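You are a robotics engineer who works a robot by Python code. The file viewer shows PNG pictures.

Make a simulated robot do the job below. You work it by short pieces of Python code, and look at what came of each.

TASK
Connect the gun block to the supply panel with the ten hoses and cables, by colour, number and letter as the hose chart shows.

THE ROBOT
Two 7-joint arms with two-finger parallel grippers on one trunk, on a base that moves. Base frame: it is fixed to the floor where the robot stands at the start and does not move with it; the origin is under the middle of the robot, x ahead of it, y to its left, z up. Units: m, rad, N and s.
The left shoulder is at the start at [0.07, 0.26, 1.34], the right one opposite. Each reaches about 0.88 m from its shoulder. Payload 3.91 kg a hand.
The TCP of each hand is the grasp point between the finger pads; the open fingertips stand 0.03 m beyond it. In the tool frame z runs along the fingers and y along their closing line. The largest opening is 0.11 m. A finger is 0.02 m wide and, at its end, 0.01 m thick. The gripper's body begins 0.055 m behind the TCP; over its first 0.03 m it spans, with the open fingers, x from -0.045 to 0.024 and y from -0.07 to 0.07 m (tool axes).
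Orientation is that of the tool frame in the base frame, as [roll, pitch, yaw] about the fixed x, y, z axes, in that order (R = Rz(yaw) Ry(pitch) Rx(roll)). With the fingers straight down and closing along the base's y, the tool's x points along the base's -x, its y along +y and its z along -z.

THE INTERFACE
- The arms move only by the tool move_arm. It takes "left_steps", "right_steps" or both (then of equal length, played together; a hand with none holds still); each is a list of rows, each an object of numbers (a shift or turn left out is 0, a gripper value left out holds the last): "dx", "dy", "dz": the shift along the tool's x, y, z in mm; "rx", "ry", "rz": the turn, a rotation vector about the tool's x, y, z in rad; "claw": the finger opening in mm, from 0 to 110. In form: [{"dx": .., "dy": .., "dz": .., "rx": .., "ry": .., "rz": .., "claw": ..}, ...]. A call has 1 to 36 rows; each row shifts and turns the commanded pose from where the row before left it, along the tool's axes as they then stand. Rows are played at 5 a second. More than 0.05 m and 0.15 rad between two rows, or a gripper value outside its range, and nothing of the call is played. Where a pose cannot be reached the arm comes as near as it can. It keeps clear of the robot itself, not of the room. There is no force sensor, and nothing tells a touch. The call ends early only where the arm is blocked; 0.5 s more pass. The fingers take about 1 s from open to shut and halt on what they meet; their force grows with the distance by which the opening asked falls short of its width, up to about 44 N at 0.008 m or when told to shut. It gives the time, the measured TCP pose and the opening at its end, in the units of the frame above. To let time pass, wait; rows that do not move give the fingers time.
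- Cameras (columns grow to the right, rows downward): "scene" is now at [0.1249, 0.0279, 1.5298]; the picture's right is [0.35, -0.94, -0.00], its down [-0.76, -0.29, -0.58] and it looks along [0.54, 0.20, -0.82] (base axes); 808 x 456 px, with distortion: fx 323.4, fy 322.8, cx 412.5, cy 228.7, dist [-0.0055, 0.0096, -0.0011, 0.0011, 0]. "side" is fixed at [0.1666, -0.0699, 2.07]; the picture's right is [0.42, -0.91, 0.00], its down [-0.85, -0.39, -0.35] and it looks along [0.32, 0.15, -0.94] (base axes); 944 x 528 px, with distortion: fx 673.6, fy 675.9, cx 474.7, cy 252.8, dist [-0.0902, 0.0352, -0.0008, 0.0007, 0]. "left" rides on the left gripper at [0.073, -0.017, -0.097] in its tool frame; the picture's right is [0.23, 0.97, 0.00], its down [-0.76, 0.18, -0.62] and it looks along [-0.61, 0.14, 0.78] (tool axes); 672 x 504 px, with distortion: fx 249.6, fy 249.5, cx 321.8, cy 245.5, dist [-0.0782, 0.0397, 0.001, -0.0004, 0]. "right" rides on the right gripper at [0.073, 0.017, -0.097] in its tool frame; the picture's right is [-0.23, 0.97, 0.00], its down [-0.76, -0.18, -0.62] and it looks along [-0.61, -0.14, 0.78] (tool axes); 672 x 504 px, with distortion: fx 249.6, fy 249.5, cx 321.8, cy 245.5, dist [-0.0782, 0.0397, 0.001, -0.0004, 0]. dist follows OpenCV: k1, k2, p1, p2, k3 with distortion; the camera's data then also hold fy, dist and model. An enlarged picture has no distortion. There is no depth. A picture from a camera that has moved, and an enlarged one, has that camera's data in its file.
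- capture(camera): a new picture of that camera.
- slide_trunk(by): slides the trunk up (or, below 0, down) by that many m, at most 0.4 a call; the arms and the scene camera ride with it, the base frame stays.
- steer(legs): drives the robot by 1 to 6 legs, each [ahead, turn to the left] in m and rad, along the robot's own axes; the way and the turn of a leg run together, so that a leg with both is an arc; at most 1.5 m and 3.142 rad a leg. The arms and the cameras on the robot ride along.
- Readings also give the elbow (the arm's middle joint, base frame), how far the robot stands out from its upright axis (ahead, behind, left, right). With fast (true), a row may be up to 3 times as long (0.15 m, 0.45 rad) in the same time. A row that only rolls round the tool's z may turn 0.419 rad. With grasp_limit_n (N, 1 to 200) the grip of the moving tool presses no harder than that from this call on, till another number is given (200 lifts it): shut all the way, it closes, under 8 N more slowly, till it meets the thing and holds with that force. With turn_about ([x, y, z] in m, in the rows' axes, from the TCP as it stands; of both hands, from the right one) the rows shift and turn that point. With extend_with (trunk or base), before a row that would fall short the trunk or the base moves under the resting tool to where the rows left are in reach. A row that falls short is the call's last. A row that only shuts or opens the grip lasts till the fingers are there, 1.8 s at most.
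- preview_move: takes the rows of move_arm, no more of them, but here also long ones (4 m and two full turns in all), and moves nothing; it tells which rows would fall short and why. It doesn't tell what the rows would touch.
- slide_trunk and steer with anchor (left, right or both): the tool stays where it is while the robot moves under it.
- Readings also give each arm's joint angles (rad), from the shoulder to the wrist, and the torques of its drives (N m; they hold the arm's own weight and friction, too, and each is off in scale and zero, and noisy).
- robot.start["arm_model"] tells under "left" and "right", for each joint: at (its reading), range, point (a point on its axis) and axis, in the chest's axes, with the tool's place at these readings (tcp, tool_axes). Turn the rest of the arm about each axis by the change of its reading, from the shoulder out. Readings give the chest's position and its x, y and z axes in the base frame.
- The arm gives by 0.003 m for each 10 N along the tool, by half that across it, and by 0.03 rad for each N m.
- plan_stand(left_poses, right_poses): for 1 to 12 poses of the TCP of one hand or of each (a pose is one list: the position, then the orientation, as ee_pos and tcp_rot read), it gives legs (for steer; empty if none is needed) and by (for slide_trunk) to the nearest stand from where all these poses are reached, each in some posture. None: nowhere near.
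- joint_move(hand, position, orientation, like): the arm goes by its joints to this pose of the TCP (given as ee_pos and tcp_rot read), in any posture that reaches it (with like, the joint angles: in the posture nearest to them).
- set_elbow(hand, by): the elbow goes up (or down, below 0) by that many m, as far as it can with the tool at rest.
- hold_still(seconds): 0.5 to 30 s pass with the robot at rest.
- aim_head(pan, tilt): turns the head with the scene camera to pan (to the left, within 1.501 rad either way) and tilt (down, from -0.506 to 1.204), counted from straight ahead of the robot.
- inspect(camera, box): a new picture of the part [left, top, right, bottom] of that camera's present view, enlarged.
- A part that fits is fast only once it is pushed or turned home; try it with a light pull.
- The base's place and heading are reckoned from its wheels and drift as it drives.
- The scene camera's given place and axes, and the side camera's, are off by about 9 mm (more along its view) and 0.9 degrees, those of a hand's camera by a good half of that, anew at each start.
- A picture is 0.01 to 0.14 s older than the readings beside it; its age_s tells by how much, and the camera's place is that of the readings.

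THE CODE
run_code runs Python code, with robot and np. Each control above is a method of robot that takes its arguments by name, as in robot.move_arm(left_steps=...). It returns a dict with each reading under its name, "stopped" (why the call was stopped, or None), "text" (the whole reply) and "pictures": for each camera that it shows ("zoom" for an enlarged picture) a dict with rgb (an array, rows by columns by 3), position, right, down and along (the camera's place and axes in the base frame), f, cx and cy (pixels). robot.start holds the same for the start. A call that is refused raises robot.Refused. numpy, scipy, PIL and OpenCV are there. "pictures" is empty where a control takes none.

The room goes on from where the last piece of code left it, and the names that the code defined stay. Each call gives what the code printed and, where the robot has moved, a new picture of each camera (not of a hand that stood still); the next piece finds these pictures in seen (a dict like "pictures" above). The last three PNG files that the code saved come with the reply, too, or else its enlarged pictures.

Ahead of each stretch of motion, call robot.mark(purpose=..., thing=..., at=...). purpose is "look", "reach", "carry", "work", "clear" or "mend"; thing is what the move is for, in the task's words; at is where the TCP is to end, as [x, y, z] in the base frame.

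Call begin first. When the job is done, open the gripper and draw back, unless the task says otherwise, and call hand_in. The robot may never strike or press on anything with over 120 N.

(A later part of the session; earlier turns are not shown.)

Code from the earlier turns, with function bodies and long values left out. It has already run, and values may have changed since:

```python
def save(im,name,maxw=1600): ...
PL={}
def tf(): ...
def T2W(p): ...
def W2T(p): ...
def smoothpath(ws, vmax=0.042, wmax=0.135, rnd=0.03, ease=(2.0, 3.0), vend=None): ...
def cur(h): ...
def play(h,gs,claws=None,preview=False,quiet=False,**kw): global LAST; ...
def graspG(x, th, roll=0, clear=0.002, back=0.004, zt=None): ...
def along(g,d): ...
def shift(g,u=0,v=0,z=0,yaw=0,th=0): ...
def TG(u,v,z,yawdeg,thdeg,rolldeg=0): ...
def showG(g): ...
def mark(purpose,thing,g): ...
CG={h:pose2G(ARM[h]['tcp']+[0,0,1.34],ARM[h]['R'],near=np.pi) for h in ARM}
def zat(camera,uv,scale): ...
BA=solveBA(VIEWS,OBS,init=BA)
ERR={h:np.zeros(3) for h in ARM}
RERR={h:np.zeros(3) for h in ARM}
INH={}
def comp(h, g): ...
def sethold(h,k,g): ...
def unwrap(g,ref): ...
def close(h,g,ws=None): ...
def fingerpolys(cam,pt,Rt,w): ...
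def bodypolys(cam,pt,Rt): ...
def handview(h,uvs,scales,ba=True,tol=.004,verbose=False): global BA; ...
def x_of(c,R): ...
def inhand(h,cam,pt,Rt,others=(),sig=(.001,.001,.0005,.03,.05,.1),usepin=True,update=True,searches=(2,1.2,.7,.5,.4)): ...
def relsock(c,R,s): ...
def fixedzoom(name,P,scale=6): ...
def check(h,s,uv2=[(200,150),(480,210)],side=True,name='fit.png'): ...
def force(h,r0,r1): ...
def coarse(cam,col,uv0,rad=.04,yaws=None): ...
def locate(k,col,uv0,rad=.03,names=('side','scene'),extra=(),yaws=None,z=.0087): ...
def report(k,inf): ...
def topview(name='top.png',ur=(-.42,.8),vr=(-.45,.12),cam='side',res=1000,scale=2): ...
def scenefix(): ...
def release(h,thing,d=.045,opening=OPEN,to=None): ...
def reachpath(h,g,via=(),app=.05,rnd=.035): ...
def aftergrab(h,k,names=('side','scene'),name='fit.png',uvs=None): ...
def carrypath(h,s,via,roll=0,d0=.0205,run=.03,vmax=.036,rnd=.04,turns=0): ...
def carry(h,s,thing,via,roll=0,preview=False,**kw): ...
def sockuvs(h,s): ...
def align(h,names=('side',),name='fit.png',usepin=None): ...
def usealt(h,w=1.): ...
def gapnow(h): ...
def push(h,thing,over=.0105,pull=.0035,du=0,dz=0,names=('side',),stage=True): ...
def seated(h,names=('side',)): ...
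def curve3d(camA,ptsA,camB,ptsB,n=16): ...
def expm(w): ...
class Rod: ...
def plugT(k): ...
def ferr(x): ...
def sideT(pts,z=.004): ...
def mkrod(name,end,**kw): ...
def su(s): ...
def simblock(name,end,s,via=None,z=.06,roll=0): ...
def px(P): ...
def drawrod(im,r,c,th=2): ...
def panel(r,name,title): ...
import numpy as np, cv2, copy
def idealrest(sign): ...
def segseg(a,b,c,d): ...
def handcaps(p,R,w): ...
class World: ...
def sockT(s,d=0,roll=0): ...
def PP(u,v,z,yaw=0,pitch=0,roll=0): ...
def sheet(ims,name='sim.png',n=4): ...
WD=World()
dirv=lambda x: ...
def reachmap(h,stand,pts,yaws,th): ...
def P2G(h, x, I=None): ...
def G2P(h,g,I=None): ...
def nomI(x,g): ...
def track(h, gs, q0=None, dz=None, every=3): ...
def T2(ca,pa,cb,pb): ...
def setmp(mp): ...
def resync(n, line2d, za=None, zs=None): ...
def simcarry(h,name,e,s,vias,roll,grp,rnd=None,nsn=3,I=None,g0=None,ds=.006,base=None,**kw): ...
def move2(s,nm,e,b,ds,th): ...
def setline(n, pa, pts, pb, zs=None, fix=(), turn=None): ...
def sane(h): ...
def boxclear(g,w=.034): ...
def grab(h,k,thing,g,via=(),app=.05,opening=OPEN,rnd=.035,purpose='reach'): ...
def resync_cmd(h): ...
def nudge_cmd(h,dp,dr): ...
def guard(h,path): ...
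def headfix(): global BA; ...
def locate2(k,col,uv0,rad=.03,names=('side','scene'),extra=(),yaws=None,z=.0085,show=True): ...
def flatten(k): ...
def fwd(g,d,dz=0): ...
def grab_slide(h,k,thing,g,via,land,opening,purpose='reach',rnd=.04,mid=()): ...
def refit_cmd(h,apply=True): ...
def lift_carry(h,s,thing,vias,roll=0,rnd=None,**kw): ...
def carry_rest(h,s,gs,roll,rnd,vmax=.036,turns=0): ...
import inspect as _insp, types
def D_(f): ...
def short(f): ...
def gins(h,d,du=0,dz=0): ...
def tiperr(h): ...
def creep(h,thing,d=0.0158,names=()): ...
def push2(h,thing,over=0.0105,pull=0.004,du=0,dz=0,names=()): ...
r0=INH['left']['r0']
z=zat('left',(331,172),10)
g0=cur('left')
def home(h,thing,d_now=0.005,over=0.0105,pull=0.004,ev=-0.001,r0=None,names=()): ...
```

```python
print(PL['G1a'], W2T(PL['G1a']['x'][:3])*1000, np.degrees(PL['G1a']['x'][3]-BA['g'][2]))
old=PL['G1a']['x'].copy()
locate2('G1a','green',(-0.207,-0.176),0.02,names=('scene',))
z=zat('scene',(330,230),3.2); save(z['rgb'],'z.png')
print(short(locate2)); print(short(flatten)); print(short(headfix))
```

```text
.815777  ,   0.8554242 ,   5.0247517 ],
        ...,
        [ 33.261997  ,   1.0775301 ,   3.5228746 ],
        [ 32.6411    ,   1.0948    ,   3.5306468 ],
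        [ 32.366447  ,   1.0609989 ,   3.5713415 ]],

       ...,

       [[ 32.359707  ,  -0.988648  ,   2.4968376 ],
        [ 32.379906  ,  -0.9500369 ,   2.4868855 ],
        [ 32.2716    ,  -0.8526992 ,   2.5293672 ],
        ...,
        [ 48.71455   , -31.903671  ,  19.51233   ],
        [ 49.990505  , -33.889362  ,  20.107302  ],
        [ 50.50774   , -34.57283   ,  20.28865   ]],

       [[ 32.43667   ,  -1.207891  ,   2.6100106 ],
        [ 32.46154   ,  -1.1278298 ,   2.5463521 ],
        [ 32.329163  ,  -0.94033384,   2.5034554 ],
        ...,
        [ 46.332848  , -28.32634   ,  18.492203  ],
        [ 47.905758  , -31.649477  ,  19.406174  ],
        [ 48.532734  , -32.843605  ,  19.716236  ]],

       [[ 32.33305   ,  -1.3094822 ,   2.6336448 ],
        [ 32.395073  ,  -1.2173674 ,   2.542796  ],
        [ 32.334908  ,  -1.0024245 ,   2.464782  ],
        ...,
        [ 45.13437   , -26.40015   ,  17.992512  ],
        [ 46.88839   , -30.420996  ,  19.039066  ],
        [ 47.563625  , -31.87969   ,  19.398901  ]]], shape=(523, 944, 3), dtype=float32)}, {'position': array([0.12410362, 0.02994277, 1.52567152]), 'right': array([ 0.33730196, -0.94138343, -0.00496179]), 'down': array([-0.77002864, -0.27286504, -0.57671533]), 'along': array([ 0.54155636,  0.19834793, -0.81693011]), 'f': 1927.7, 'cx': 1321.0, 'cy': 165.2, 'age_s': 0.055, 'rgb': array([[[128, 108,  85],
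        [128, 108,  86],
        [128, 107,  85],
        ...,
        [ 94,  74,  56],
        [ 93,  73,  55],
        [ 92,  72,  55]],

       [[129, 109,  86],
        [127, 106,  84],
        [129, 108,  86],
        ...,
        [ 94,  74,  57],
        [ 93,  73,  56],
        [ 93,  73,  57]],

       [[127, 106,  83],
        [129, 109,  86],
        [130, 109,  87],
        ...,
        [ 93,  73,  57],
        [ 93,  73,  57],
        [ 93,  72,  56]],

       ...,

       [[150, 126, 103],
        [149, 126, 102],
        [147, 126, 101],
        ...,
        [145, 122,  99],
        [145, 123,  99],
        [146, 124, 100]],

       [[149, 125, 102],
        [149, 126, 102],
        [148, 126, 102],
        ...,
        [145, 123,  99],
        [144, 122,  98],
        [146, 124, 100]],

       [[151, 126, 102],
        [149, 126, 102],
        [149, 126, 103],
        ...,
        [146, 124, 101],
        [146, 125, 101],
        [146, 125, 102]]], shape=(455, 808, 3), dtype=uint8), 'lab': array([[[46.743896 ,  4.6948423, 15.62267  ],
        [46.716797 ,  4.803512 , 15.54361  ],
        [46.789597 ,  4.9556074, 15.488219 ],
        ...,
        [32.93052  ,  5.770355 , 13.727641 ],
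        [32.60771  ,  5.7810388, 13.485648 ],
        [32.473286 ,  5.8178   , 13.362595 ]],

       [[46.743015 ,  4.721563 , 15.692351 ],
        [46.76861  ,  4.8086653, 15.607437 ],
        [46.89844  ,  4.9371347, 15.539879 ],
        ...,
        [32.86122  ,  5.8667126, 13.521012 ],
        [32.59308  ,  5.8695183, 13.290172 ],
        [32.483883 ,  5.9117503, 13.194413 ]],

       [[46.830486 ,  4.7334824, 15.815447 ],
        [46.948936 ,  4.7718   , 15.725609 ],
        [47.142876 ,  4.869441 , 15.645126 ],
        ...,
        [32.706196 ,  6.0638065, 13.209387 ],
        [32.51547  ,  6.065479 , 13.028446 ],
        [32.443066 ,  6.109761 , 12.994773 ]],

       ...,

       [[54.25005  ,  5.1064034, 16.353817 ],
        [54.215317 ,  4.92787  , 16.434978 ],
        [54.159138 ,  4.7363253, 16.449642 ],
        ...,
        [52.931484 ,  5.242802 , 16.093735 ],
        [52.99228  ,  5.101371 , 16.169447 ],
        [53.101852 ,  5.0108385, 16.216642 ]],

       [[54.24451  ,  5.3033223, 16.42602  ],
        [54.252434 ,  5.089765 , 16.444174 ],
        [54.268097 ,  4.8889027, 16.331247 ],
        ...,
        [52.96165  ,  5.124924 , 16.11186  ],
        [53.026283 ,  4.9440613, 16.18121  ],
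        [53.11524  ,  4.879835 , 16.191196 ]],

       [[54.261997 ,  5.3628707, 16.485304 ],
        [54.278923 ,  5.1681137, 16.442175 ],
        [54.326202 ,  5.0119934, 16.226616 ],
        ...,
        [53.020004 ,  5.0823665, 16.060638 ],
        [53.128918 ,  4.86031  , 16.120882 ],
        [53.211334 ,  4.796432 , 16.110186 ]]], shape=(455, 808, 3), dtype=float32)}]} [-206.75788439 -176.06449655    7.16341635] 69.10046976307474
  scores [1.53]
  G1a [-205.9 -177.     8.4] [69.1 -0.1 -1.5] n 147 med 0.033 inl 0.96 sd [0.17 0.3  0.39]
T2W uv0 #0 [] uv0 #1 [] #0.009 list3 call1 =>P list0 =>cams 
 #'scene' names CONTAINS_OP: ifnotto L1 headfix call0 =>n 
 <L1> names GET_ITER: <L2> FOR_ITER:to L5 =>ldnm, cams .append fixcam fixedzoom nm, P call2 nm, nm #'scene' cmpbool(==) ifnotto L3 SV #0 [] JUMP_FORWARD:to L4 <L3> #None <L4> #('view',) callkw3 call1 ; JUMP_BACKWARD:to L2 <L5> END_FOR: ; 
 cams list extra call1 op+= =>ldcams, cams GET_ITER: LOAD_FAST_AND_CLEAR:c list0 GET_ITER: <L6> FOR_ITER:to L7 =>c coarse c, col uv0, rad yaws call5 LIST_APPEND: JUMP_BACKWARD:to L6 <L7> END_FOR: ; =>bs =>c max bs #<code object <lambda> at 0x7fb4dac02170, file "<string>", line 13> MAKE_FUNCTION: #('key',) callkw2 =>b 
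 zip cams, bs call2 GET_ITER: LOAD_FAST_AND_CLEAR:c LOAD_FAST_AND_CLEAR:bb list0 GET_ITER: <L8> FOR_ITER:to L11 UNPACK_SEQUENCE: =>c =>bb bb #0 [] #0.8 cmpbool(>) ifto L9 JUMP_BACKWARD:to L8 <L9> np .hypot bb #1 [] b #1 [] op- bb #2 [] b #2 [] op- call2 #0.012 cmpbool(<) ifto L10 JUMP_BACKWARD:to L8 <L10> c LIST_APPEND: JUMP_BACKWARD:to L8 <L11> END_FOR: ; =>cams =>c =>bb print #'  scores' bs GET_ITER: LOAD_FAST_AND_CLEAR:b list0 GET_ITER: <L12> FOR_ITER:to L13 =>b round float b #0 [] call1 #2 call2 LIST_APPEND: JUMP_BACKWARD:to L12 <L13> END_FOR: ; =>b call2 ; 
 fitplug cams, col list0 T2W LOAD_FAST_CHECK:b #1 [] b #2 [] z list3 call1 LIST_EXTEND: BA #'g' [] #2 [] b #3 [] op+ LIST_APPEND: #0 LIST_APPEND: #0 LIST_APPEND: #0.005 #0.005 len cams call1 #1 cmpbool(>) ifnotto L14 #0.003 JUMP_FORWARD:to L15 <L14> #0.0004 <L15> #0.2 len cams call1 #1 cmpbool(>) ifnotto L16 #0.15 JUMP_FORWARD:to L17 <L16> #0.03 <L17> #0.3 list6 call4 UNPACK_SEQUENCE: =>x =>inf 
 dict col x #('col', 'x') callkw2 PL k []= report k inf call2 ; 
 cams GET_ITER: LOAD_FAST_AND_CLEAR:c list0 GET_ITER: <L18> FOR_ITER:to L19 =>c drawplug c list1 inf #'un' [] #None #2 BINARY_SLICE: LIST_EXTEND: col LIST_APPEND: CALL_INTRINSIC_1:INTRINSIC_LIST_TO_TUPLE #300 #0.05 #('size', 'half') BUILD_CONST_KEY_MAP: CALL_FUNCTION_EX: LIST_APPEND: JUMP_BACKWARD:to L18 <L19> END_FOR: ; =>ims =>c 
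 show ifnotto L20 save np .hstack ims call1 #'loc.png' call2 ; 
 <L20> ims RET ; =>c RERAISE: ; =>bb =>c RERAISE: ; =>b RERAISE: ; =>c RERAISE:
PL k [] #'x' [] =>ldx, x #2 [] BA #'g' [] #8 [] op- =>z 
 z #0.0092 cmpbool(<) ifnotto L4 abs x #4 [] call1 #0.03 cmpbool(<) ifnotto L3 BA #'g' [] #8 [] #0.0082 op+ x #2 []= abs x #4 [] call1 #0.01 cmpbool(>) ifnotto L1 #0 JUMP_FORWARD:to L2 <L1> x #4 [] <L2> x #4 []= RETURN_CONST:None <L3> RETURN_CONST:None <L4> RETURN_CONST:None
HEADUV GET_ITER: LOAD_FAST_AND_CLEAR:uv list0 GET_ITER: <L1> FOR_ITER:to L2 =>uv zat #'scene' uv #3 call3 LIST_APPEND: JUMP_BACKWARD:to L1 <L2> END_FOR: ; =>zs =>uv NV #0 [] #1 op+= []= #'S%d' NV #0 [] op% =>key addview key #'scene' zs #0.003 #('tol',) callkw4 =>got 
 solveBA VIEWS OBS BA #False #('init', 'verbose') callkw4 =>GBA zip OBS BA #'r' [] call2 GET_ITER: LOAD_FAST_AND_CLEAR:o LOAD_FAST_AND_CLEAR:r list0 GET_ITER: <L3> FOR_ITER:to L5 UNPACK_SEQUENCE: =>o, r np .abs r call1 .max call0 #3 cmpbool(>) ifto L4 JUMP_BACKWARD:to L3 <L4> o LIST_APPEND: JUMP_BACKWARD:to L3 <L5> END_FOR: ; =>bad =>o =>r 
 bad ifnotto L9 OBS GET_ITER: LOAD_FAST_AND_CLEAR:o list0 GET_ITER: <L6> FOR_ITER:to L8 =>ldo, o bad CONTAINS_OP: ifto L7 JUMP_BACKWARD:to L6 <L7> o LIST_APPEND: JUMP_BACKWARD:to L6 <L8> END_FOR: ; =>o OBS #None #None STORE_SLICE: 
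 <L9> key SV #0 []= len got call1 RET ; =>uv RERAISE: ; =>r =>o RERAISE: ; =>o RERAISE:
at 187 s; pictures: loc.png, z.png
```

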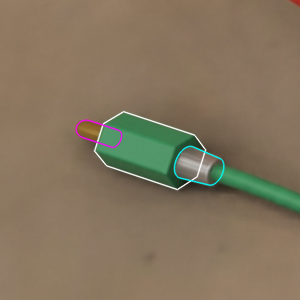

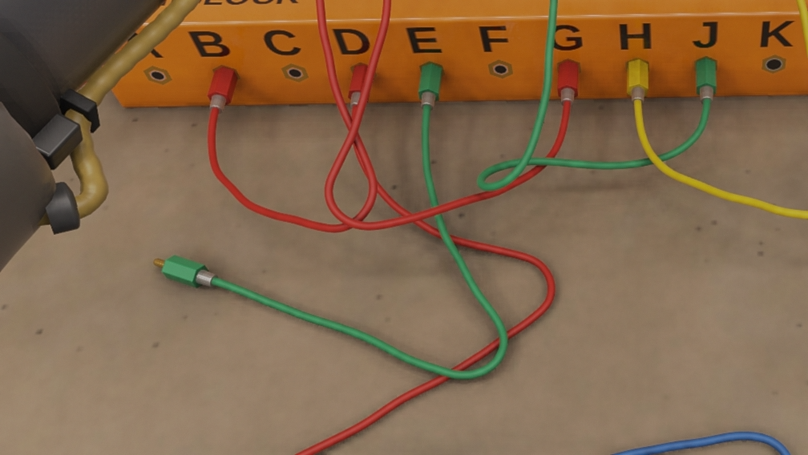

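```python
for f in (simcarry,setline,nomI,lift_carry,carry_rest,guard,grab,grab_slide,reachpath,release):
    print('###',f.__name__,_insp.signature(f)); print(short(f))
print([k for k in dir(WD) if not k.startswith('__')])
```

```text
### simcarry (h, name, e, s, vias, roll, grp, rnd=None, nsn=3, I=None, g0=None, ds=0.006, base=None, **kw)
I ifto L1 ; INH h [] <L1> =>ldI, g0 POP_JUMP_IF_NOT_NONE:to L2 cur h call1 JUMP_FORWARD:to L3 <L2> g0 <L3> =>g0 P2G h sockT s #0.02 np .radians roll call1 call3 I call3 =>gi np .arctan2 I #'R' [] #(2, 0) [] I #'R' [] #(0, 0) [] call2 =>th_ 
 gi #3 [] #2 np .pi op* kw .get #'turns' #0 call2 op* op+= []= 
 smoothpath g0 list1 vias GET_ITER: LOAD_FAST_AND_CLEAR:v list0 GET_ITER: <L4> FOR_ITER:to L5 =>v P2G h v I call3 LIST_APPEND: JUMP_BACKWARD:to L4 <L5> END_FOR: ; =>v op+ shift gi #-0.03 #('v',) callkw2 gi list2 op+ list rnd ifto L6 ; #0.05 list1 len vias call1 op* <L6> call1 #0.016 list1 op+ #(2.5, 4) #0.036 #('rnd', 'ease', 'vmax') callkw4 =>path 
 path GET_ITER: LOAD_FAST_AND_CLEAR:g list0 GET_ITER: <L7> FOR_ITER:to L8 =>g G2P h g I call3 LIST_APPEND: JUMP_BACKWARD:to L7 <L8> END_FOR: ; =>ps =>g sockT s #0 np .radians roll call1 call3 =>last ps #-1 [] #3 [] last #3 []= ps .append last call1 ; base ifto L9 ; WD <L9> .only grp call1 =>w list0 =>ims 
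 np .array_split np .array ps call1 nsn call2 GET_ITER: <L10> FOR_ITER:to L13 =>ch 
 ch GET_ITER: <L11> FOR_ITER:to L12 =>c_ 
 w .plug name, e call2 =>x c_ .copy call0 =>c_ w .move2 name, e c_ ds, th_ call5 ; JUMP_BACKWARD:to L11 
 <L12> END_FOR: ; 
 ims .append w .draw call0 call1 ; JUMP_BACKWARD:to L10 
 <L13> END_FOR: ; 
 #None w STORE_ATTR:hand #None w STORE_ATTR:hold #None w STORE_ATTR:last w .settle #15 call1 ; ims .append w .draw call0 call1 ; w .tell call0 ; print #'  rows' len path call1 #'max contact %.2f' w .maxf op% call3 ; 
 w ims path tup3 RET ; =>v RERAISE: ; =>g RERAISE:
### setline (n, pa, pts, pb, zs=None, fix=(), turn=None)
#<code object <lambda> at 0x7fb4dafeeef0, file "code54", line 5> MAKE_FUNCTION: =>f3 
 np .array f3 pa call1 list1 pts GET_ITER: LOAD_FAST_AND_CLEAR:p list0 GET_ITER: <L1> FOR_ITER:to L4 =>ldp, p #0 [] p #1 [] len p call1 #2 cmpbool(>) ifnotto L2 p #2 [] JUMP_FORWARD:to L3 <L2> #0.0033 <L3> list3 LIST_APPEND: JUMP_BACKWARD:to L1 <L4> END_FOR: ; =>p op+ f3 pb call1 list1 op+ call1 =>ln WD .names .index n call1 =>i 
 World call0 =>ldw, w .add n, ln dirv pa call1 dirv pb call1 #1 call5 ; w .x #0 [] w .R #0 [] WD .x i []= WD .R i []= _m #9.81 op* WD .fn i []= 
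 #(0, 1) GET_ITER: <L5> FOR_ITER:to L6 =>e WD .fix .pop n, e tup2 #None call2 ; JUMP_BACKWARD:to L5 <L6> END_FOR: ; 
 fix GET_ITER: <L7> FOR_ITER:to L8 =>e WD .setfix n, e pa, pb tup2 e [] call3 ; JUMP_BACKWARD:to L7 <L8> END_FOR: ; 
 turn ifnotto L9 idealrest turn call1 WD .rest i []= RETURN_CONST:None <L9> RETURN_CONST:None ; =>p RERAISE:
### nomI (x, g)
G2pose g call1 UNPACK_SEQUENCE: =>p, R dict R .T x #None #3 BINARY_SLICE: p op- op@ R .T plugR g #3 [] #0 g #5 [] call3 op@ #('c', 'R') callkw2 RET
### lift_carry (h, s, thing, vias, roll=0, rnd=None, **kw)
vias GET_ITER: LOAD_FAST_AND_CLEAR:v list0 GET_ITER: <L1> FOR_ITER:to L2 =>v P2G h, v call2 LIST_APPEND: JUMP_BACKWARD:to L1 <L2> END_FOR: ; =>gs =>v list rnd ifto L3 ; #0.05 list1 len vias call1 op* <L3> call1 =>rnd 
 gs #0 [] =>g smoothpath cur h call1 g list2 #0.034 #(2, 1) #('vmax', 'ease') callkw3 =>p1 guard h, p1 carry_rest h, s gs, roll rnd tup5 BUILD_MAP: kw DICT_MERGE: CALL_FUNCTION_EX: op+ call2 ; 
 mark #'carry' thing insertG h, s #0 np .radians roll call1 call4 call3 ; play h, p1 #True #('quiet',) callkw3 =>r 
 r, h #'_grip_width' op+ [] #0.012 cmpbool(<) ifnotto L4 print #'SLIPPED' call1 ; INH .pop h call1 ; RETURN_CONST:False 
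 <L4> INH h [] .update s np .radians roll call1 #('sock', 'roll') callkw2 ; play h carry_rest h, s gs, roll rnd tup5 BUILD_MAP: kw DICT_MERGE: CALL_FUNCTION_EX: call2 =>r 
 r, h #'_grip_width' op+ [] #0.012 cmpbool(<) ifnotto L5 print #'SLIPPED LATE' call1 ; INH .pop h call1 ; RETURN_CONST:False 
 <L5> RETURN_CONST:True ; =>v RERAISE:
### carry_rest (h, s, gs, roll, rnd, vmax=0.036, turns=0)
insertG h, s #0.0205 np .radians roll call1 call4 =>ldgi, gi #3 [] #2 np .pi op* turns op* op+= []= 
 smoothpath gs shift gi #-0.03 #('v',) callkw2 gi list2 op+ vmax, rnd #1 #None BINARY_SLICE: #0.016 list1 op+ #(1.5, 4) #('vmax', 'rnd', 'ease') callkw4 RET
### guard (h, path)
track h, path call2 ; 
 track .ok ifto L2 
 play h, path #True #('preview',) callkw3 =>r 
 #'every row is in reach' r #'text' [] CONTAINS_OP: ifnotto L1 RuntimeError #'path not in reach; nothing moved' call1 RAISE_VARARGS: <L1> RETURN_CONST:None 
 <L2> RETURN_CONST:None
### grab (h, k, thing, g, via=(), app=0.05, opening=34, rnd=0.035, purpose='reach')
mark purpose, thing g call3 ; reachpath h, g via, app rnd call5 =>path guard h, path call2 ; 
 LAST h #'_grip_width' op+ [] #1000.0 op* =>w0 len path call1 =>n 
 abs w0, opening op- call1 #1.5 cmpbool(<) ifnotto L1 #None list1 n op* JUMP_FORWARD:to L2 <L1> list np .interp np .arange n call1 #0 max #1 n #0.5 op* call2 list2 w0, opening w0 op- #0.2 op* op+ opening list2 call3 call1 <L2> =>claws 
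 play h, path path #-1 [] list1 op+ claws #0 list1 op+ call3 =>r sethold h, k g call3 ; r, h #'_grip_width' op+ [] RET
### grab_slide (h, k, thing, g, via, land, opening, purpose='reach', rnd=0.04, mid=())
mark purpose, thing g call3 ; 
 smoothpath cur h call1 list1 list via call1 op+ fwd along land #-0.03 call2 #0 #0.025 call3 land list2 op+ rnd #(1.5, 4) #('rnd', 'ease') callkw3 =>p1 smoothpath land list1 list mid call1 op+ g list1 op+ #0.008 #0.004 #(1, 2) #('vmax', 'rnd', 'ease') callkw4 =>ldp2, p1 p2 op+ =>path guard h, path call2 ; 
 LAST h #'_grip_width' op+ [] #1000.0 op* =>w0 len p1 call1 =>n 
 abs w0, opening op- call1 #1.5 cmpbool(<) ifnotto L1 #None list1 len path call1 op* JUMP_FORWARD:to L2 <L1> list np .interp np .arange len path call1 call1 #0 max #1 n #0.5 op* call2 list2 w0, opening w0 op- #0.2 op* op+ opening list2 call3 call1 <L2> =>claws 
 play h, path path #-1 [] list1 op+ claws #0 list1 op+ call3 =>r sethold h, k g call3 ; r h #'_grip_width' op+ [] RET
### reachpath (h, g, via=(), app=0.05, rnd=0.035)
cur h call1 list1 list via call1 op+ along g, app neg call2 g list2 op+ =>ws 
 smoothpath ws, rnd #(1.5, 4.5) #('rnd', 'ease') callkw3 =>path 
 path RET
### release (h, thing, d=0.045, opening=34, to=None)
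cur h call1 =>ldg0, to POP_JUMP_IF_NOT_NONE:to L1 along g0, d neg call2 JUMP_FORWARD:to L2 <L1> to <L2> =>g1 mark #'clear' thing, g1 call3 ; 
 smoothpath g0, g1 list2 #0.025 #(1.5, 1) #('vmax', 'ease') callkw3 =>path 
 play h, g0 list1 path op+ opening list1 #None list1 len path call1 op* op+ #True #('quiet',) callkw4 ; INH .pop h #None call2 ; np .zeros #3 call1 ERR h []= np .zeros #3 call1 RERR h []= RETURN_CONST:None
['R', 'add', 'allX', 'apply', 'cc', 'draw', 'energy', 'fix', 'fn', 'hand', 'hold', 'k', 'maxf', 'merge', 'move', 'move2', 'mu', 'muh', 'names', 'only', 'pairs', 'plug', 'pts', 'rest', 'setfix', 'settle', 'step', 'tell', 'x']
at 187 s; pictures: none, as the robot has not moved
```

```python
import time
x=PL['G1a']['x']; x[:3]=T2W([-0.2063,-0.1765,0.0083]); x[4]=0
gG=graspG(x,np.radians(42)); print(showG(gG))
print(WD.plug('G1',0), WD.plug('G1',1), list(WD.fix))
vias=[PP(-0.20,-0.185,0.08,66),PP(-0.10,-0.25,0.24,35),PP(0.08,-0.17,0.28,5),PP(0.143,-0.05,0.215,0)]
t=time.time()
w,ims,path=simcarry('left','G1',0,'8',vias,0,['G1','R2','G2','R3','R1'],rnd=[.04,.07,.07,.04],I=nomI(x,gG),g0=gG,nsn=7)
sheet(ims); print(time.time()-t)
```

```text
(array([-189.9, -182.7,   30.6]), array([69.1, 42. ,  0. ]))
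[-0.21333984 -0.17491638  0.00831305  1.28864082  0.00287158  0.00255643] [-0.02901454 -0.01401933  0.04197527  0.00685207  0.01273598  0.00212208] [('R3', 0), ('G1', 1), ('R1', 0), ('R1', 1), ('R2', 0), ('R2', 1), ('G2', 0), ('G2', 1), ('Y', 0)]
  G1 fixed | fixed
  R2 fixed | fixed
  G2 fixed | fixed
  R3 fixed | [-135 -359    8] [128   0   0]
  R1 fixed | fixed
  rows 23 max contact 6.14
9.894234418869019
at 187 s; pictures: sim.png
```

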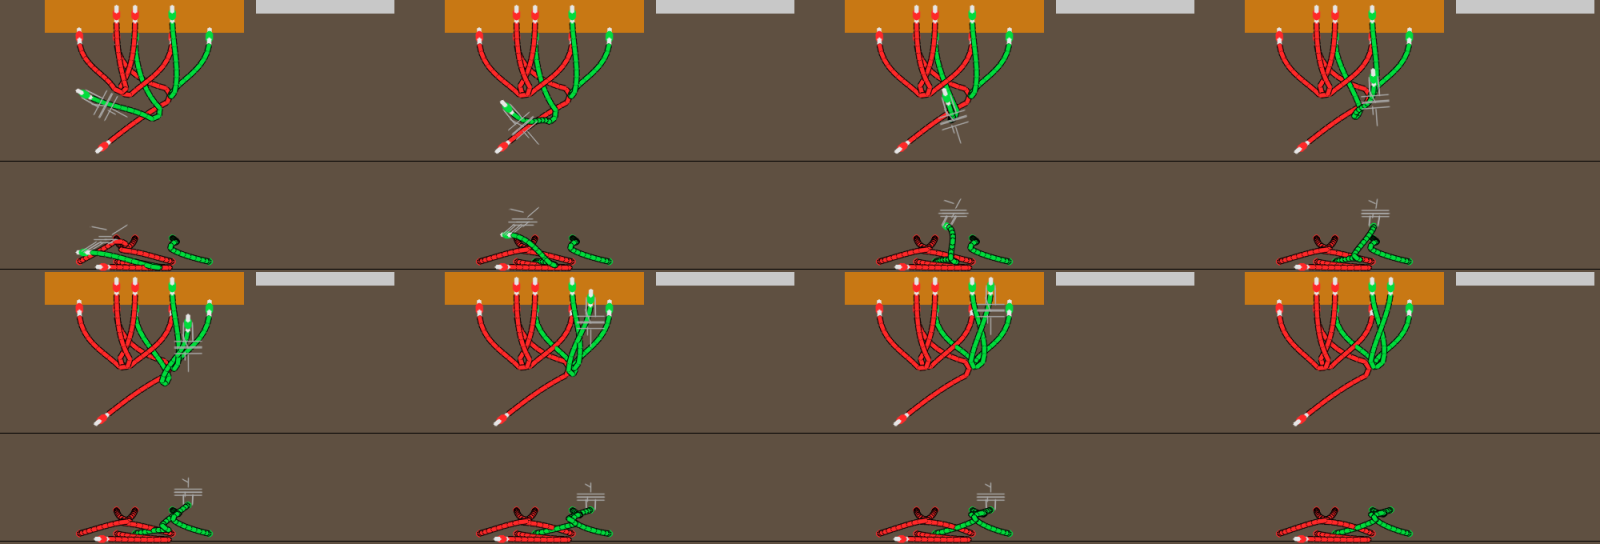

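```python
def simforces(h,name,e,path,I,grp,th,ds=.006,base=None):
    w=(base or WD).only(grp); out=[]
    for g in path:
        w.maxf=0; w.move2(name,e,G2P(h,g,I).copy(),ds,th); out.append(round(float(w.maxf),1))
    print(out); return w
I=nomI(x,gG)
w2=simforces('left','G1',0,[gG]+path,I,['G1','R2','G2','R3','R1'],np.radians(42))
print(np.round(WD.pts(WD.names.index('R1')) if callable(WD.pts) else 0,3)[::3])
```

```text
[5.2, 0.6, 0.4, 0.5, 0.6, 0.6, 0.0, 0.0, 0.0, 0.0, 0.0, 0.0, 0.0, 0.0, 0.0, 0.0, 0.0, 0.0, 0.0, 0.1, 0.1, 0.2, 0.2, 0.1]
Traceback (most recent call last):
  File "code108", line 9, in <module>
    print(np.round(WD.pts(WD.names.index('R1')) if callable(WD.pts) else 0,3)[::3])
                   ~~~~~~^^^^^^^^^^^^^^^^^^^^^^
TypeError: World.pts() missing 1 required positional argument: 'R'
at 187 s; pictures: none, as the robot has not moved
```

```python
for th in (42,38,34):
    gG=graspG(x,np.radians(th))
    g1=along(cur('left'),-.045)
    via=[TG(0.20,-0.10,0.30,8,42),TG(-0.02,-0.22,0.27,45,th),TG(-0.15,-0.235,0.15,67,th)]
    p=smoothpath([g1]+via+[along(gG,-.04),gG],rnd=.06,ease=(1.5,4.5))
    q=track('left',[cur('left')]+p); print(th,len(p),track.ok,q.round(2))
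```

```text
margins 5:0.42 5:0.10 5:0.11 3:0.09 !3:0.03 !3:0.03 3:0.06 3:0.08
42 20 False [ 1.43  0.63 -2.48  1.69 -1.3  -0.53  1.28]
  margins 5:0.42 5:0.10 5:0.12 3:0.12 3:0.03 3:0.03 3:0.09 3:0.12
38 20 True [ 1.45  0.7  -2.44  1.71 -1.26 -0.54  1.19]
  margins 5:0.42 5:0.10 5:0.13 5:0.14 3:0.03 3:0.03 3:0.10 3:0.16
34 20 True [ 1.46  0.76 -2.41  1.73 -1.2  -0.53  1.1 ]
at 187 s; pictures: none, as the robot has not moved
```

```python
for th in (40,37):
    gG=graspG(x,np.radians(th))
    via=[TG(0.20,-0.05,0.275,3,41),TG(-0.10,-0.11,0.26,35,th),TG(-0.175,-0.205,0.14,65,th)]
    p=smoothpath([g1]+via+[along(gG,-.04),gG],rnd=.06,ease=(1.5,4.5))
    q=track('left',[cur('left')]+p,every=2); print(th,len(p),track.ok,q.round(2))
    I=nomI(x,gG)
    vias=[PP(-0.205,-0.18,0.08,66),PP(-0.13,-0.19,0.22,38),PP(0.06,-0.13,0.265,6),PP(0.143,-0.05,0.215,0)]
    w,ims,path=simcarry('left','G1',0,'8',vias,0,['G1','R2','G2','R3','R1'],rnd=[.04,.07,.07,.04],I=I,g0=gG,nsn=7)
    q=track('left',path,q0=q,every=2); print(track.ok,q.round(2))
    w2=simforces('left','G1',0,[gG]+path,I,['G1','R2','G2','R3','R1'],np.radians(th))
sheet(ims)
```

```text
margins 5:0.42 5:0.15 5:0.10 5:0.10 5:0.10 3:0.08 3:0.03 3:0.03 3:0.04 3:0.08 3:0.11
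40 19 True [ 1.44  0.66 -2.46  1.7  -1.28 -0.54  1.24]
  G1 fixed | fixed
  R2 fixed | fixed
  G2 fixed | fixed
  R3 fixed | [-135 -360    8] [128   0   0]
  R1 fixed | fixed
  rows 21 max contact 8.27
  margins 3:0.12 5:0.08 !3:0.03 !3:0.03 3:0.03 3:0.08 3:0.17 3:0.24 3:0.30 3:0.35 3:0.40 3:0.45
False [ 1.72  0.4  -2.12  1.42 -0.98 -0.48 -0.19]
[7.2, 0.5, 0.4, 0.5, 0.0, 0.0, 0.0, 0.0, 0.0, 0.0, 0.0, 0.0, 0.0, 0.0, 0.0, 0.0, 0.0, 0.1, 0.1, 0.2, 0.2, 0.1]
  margins 5:0.42 5:0.15 5:0.10 5:0.10 5:0.11 5:0.11 3:0.03 3:0.03 3:0.06 3:0.11 3:0.14
37 19 True [ 1.44  0.72 -2.42  1.72 -1.25 -0.54  1.17]
  G1 fixed | fixed
  R2 fixed | fixed
  G2 fixed | fixed
  R3 fixed | [-135 -360    8] [128   0   0]
  R1 fixed | fixed
  rows 21 max contact 5.97
  margins 3:0.17 5:0.09 3:0.03 !3:0.03 3:0.03 3:0.11 3:0.20 3:0.27 3:0.32 3:0.36 3:0.41 3:0.45
False [ 1.72  0.4  -2.11  1.39 -0.99 -0.41 -0.22]
[7.0, 0.3, 0.2, 0.1, 0.0, 0.0, 0.0, 0.0, 0.0, 0.0, 0.0, 0.0, 0.0, 0.0, 0.0, 0.0, 0.0, 0.1, 0.1, 0.2, 0.2, 0.1]
at 187 s; pictures: sim.png
```

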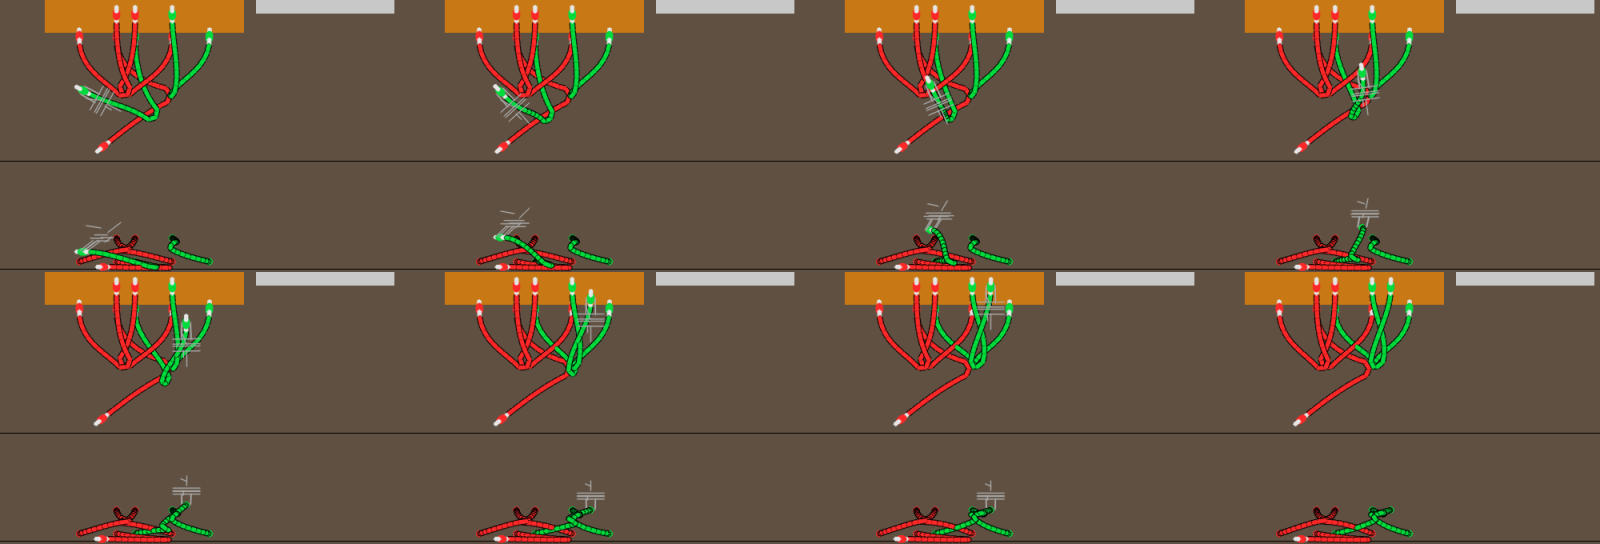

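```python
th=37
gG=graspG(x,np.radians(th)); I=nomI(x,gG)
via=[TG(0.20,-0.05,0.275,3,41),TG(-0.11,-0.11,0.255,25,th),TG(-0.178,-0.20,0.13,63,th)]
p=smoothpath([g1]+via+[along(gG,-.04),gG],rnd=.06,ease=(1.5,4.5))
vias=[PP(-0.205,-0.18,0.08,60),PP(-0.15,-0.185,0.20,24),PP(0.05,-0.135,0.262,3),PP(0.143,-0.05,0.215,0)]
w,ims,path=simcarry('left','G1',0,'8',vias,0,['G1','R2','G2','R3','R1'],rnd=[.04,.07,.07,.04],I=I,g0=gG,nsn=7)
q=track('left',[cur('left')]+p+path,every=2); print(track.ok)
r=play('left',p+path,preview=True)
w2=simforces('left','G1',0,[gG]+path,I,['G1','R2','G2','R3','R1'],np.radians(th))
```

```text
G1 fixed | fixed
  R2 fixed | fixed
  G2 fixed | fixed
  R3 fixed | [-135 -360    8] [128   0   0]
  R1 fixed | fixed
  rows 21 max contact 5.97
  margins 5:0.42 5:0.15 5:0.10 5:0.11 5:0.13 5:0.14 3:0.09 3:0.03 3:0.04 3:0.09 3:0.13 3:0.13 3:0.07 3:0.03 3:0.03 3:0.09 3:0.18 3:0.26 3:0.32 3:0.36 3:0.40 3:0.45
True
41 rows; every row is in reach
[7.0, 0.3, 0.2, 0.1, 0.0, 0.0, 0.0, 0.0, 0.0, 0.0, 0.0, 0.0, 0.0, 0.0, 0.0, 0.0, 0.0, 0.0, 0.1, 0.2, 0.2, 0.1]
at 187 s; pictures: scene, side
```

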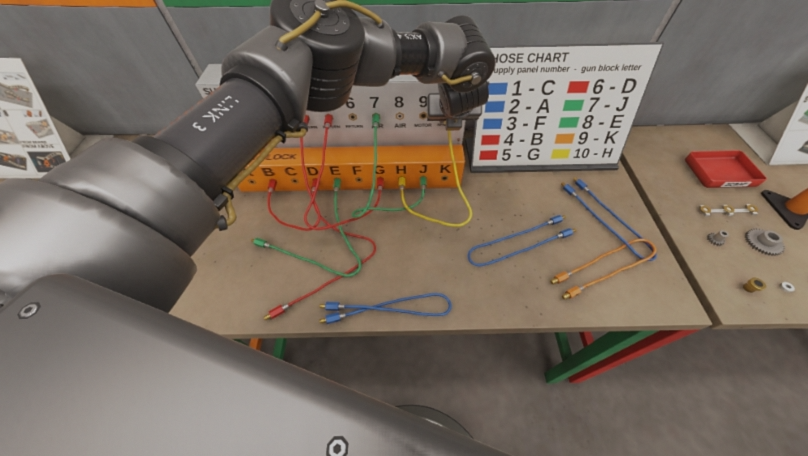

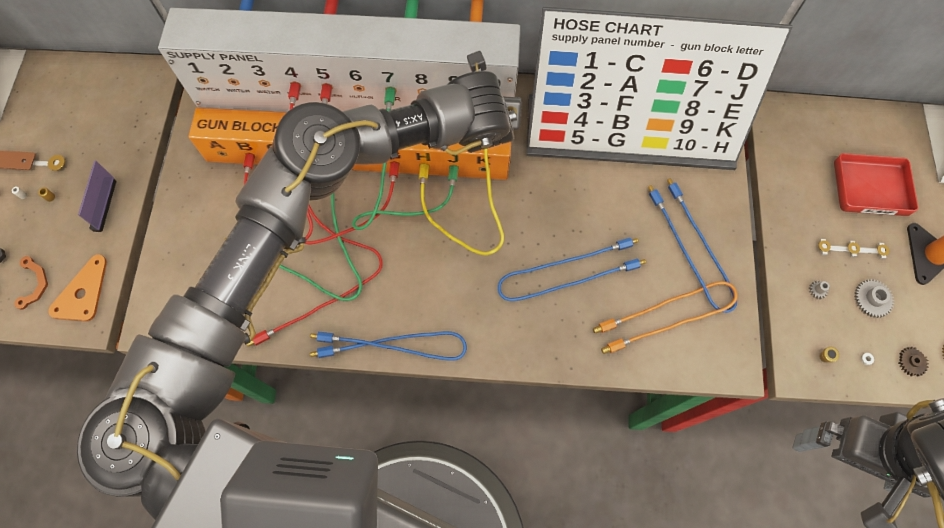

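```python
release('left','yellow cable end in socket 10',d=.045,opening=32)
z=zat('left',(330,190),4); save(z['rgb'],'z.png')
refit_cmd('left')
grab('left','G1a','green hose, free plug',gG,via=via,app=.04,rnd=.06,opening=32)
aftergrab('left','G1a')
```

```text
cmd offset 11 [-0.7  0.1  0.3] [ 0.7 -0.5  0.7]
  margins 5:0.26 5:0.09 5:0.10 5:0.10 5:0.07 3:0.05 3:0.10 3:0.14
left t=193.6 stopped None err(table mm) [ 1.1 -2.4  0.5] rot mrad [-3.7  0.6  2.1] grip 17.2 q [ 1.44  0.73 -2.4   1.71 -1.27 -0.55  1.16]
  view L56 [] 5 marks
  true-cmd [ 0.9 -1.3 -0.1] [-3.9 -0.5 -0.7]
  in-hand shift(table mm) [-0.14  0.22 -0.11] deg [-0.1  0.5  0.2] y_tool 0.15 n 135 med 0.040 inl 0.99 sd [0.08 0.08 0.21] [0.2 0.3 0.9]
  in tool: c [ 0.05  0.15 29.18] tilt to axis 36.4 pad below axis 6.6 skew 0.1 grip 17.2
at 194 s; pictures: scene, left, side, z.png, fit.png
```

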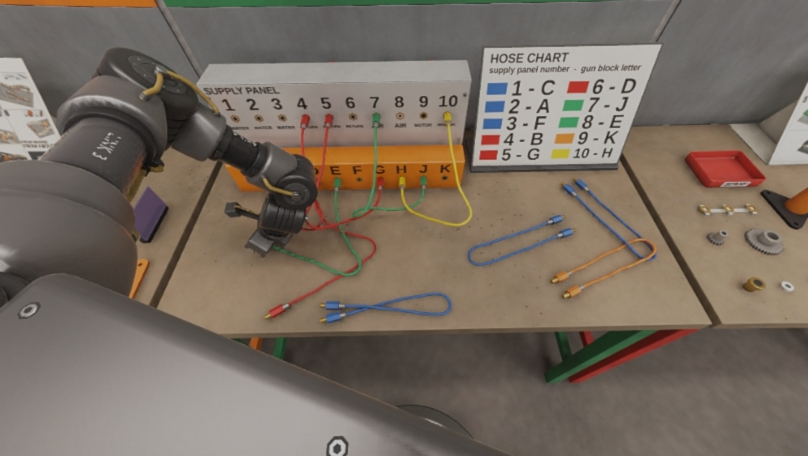

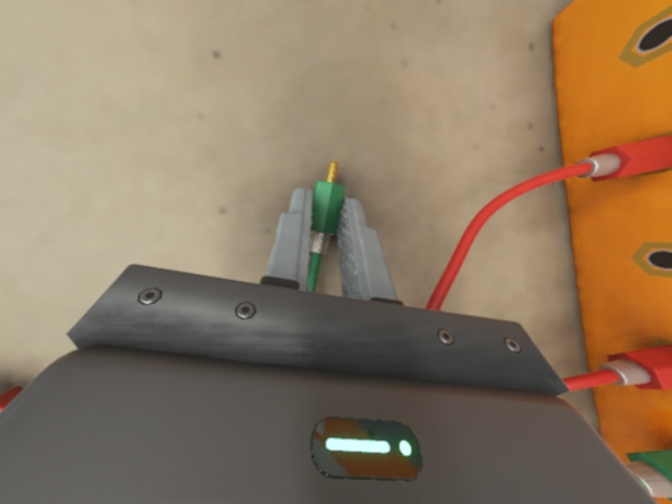

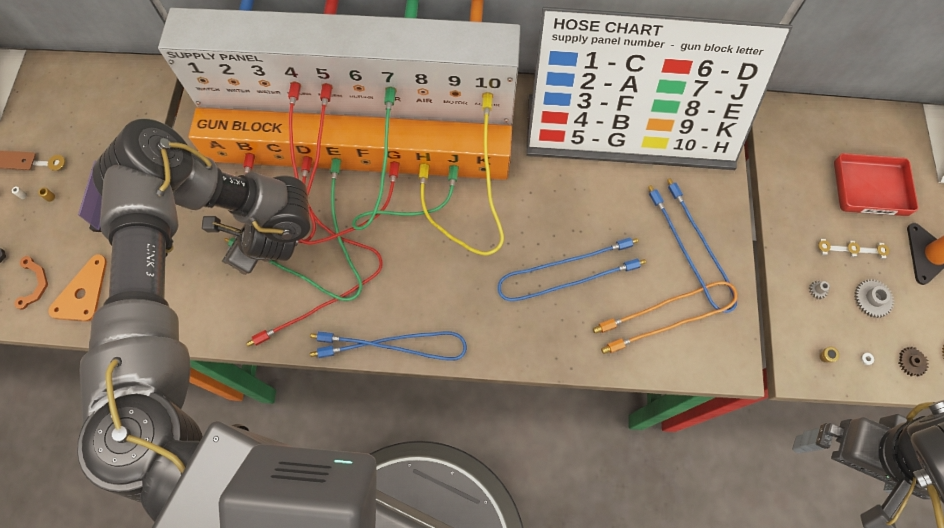

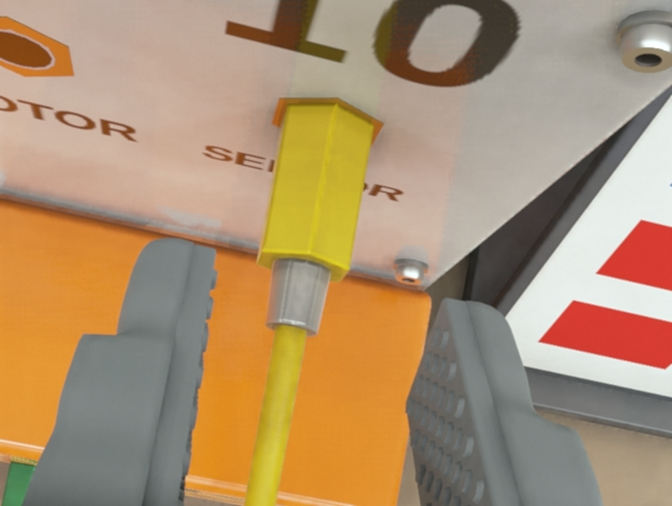

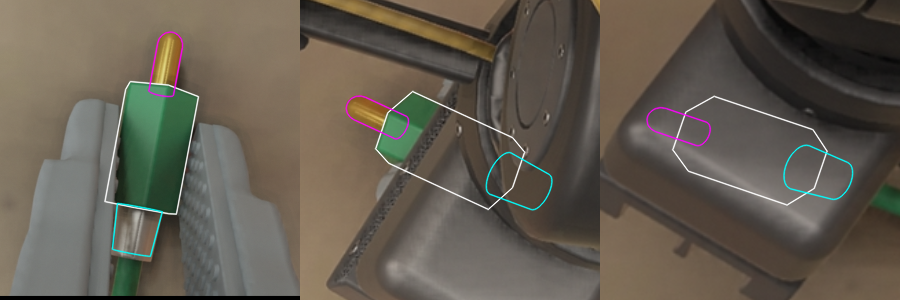

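```python
ok=lift_carry('left','8','green hose to panel socket 8',vias,0,[.04,.07,.07,.04])
print(ok)
if ok: align('left',names=()); print(tiperr('left')*1000)
```

```text
margins 5:0.18 5:0.09 3:0.05 3:0.05 4:0.15 5:0.28 3:0.35 3:0.39 3:0.43
left t=199.0 stopped None err(table mm) [-2.1 -0.7  1.2] rot mrad [ 1.5 -0.5 -0.6] grip 17.2 q [ 1.75  0.39 -2.15  1.4  -0.97 -0.38 -0.2 ]
True
  view L57 ['8', '9'] 0 marks
  true-cmd [-1.  -1.5  0.8] [ 1.   0.1 -1.8]
  tip-socket u -0.91 z 0.88, face gap 21.97, yaw -0.1 pitch 0.1
  in-hand shift(table mm) [-0.06 -0.07  0.12] deg [0.3 0.3 0.4] y_tool 0.09 n 73 med 0.029 inl 0.96 sd [0.09 0.09 0.27] [0.3 0.4 1.1]
  tip-socket u -1.13 z 1.14, face gap 22.05, yaw 0.2 pitch 0.3
[ 0.98692388 -0.83699964]
at 199 s; pictures: scene, left, side, fit.png
```

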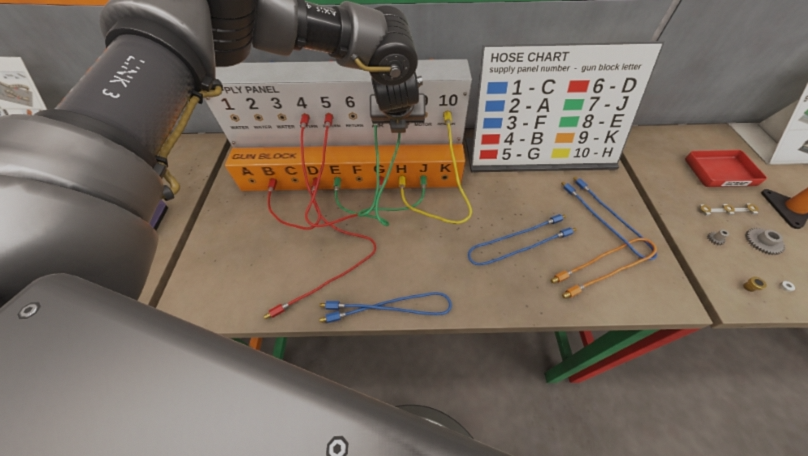

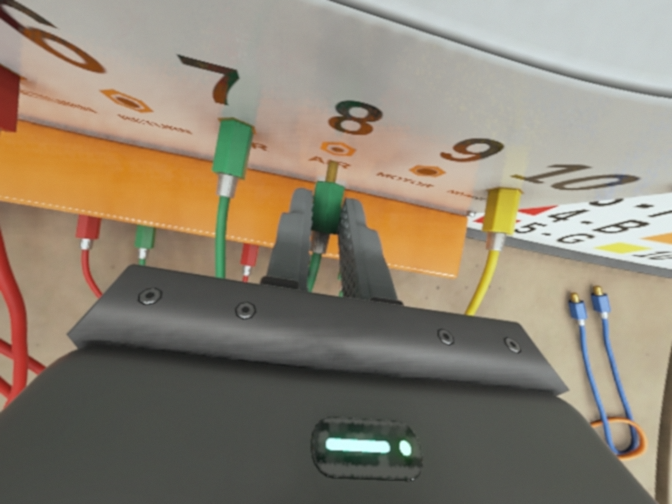

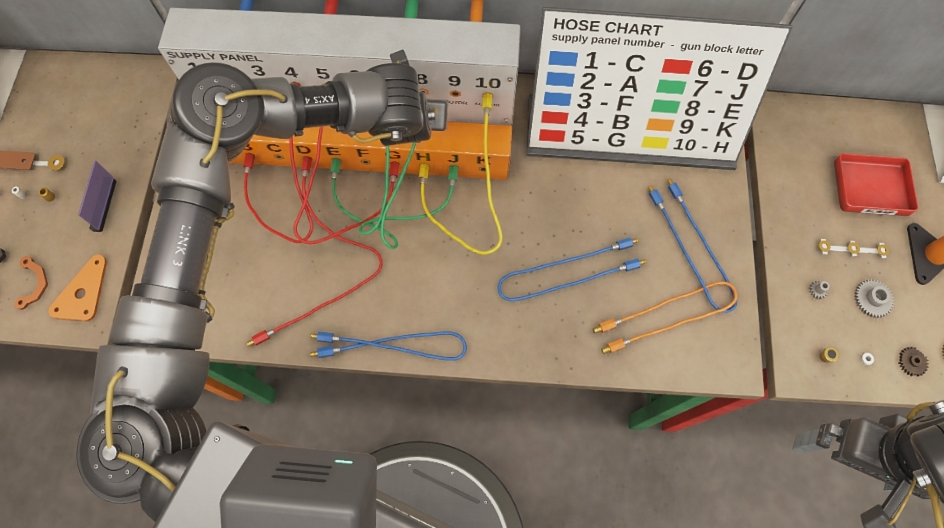

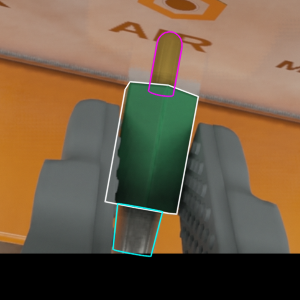

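```python
def creep(h,thing,gain=0.5,d=0.0160,names=()):
    gp=gapnow(h); e=tiperr(h); du,dz=-(1-gain)*e
    ds=[x for x in (0.0185,0.0168) if x<gp-0.0005]+[d]
    mark('work',thing,gins(h,0))
    play(h,[gins(h,x,du,dz) for x in ds],quiet=True)
    align(h,names=names); print('  next correction',(tiperr(h)*1000).round(2))
usealt('left',.5)
creep('left','green hose into panel socket 8')
```

```text
view L58 [] 0 marks
  true-cmd [-1.4 -1.2  0.1] [ 4.6 -0.8 -0.8]
  tip-socket u -0.90 z -0.19, face gap 15.62, yaw 0.1 pitch 0.2
  in-hand shift(table mm) [-0.02 -0.05  0.05] deg [ 0.1  0.1 -0.1] y_tool 0.10 n 71 med 0.042 inl 0.96 sd [0.1  0.09 0.28] [0.3 0.4 1.2]
  tip-socket u -0.98 z -0.08, face gap 15.68, yaw 0.2 pitch 0.3
  next correction [0.88 0.35]
at 200 s; pictures: scene, left, side, fit.png
```

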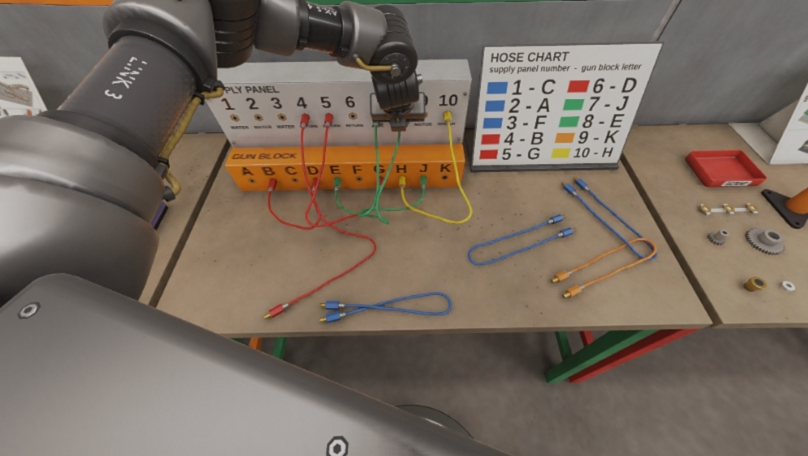

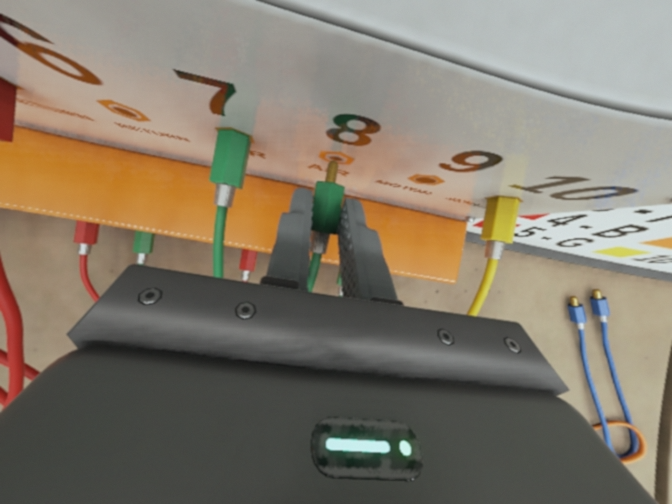

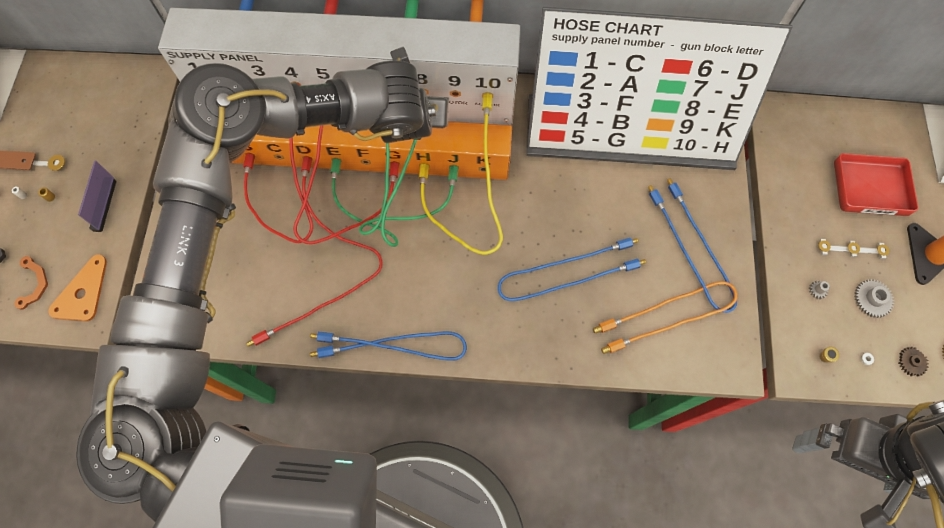

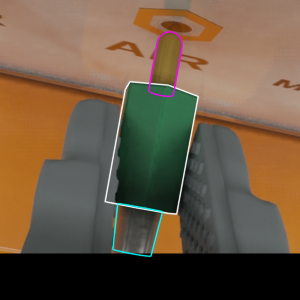

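```python
def push2(h,thing,over=0.011,pull=0.004,du=0,dz=0.0002,names=()):
    I=INH[h]; g=lambda d:gins(h,d,du,dz)
    gp=gapnow(h) if 'gap' not in I else I.pop('gap')
    mark('work',thing,g(0))
    first=[g(d) for d in (0.0185,0.0162) if d<gp+0.0005]
    if not first: first=[g(0.0157)]
    first+=[g(0.0145),g(0.0115),g(0.0085),g(0.005)]
    play(h,first,quiet=True); gp=gapnow(h); print('  entered: gap %.1f'%(gp*1000))
    if gp>0.0108: print('PIN DID NOT ENTER'); return False
    play(h,[g(d) for d in (0.0005,-0.0045,-0.0085,-over)],quiet=True)
    gp=gapnow(h); print('  pressed: gap %.1f'%(gp*1000),'force',force(h,I['r0'],LAST))
    if gp>0.002: print('NOT HOME'); return False
    ev=float(ERR[h]@tf()[1][:,1])
    play(h,[shift(g(d),v=k*ev) for d,k in ((-0.006,0),(0,0.5),(pull,1))],quiet=True)
    print('  pulled: gap %.1f'%(gapnow(h)*1000),'force',force(h,I['r0'],LAST))
    return seated(h,names)
print(push2('left','green hose into panel socket 8'))
```

```text
entered: gap 6.4
  pressed: gap 0.4 force [ 0.1 18.3  2.4]
  pulled: gap -1.4 force [ 1.2 -6.2 -0.1]
  view L59 [] 0 marks
  true-cmd [-0.9  4.4  0.4] [ 7.  -0.3  4.2]
  in-hand shift(table mm) [ 0.03 -0.03 -0.18] deg [-0.1  0.  -1. ] y_tool 0.15 n 26 med 0.021 inl 0.92 sd [0.14 0.12 0.47] [0.4 1.  1.4]
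  tip-socket u 0.31 z 0.47, face gap -0.46, yaw 0.2 pitch 0.2
True
at 203 s; pictures: scene, left, side, seat.png
```

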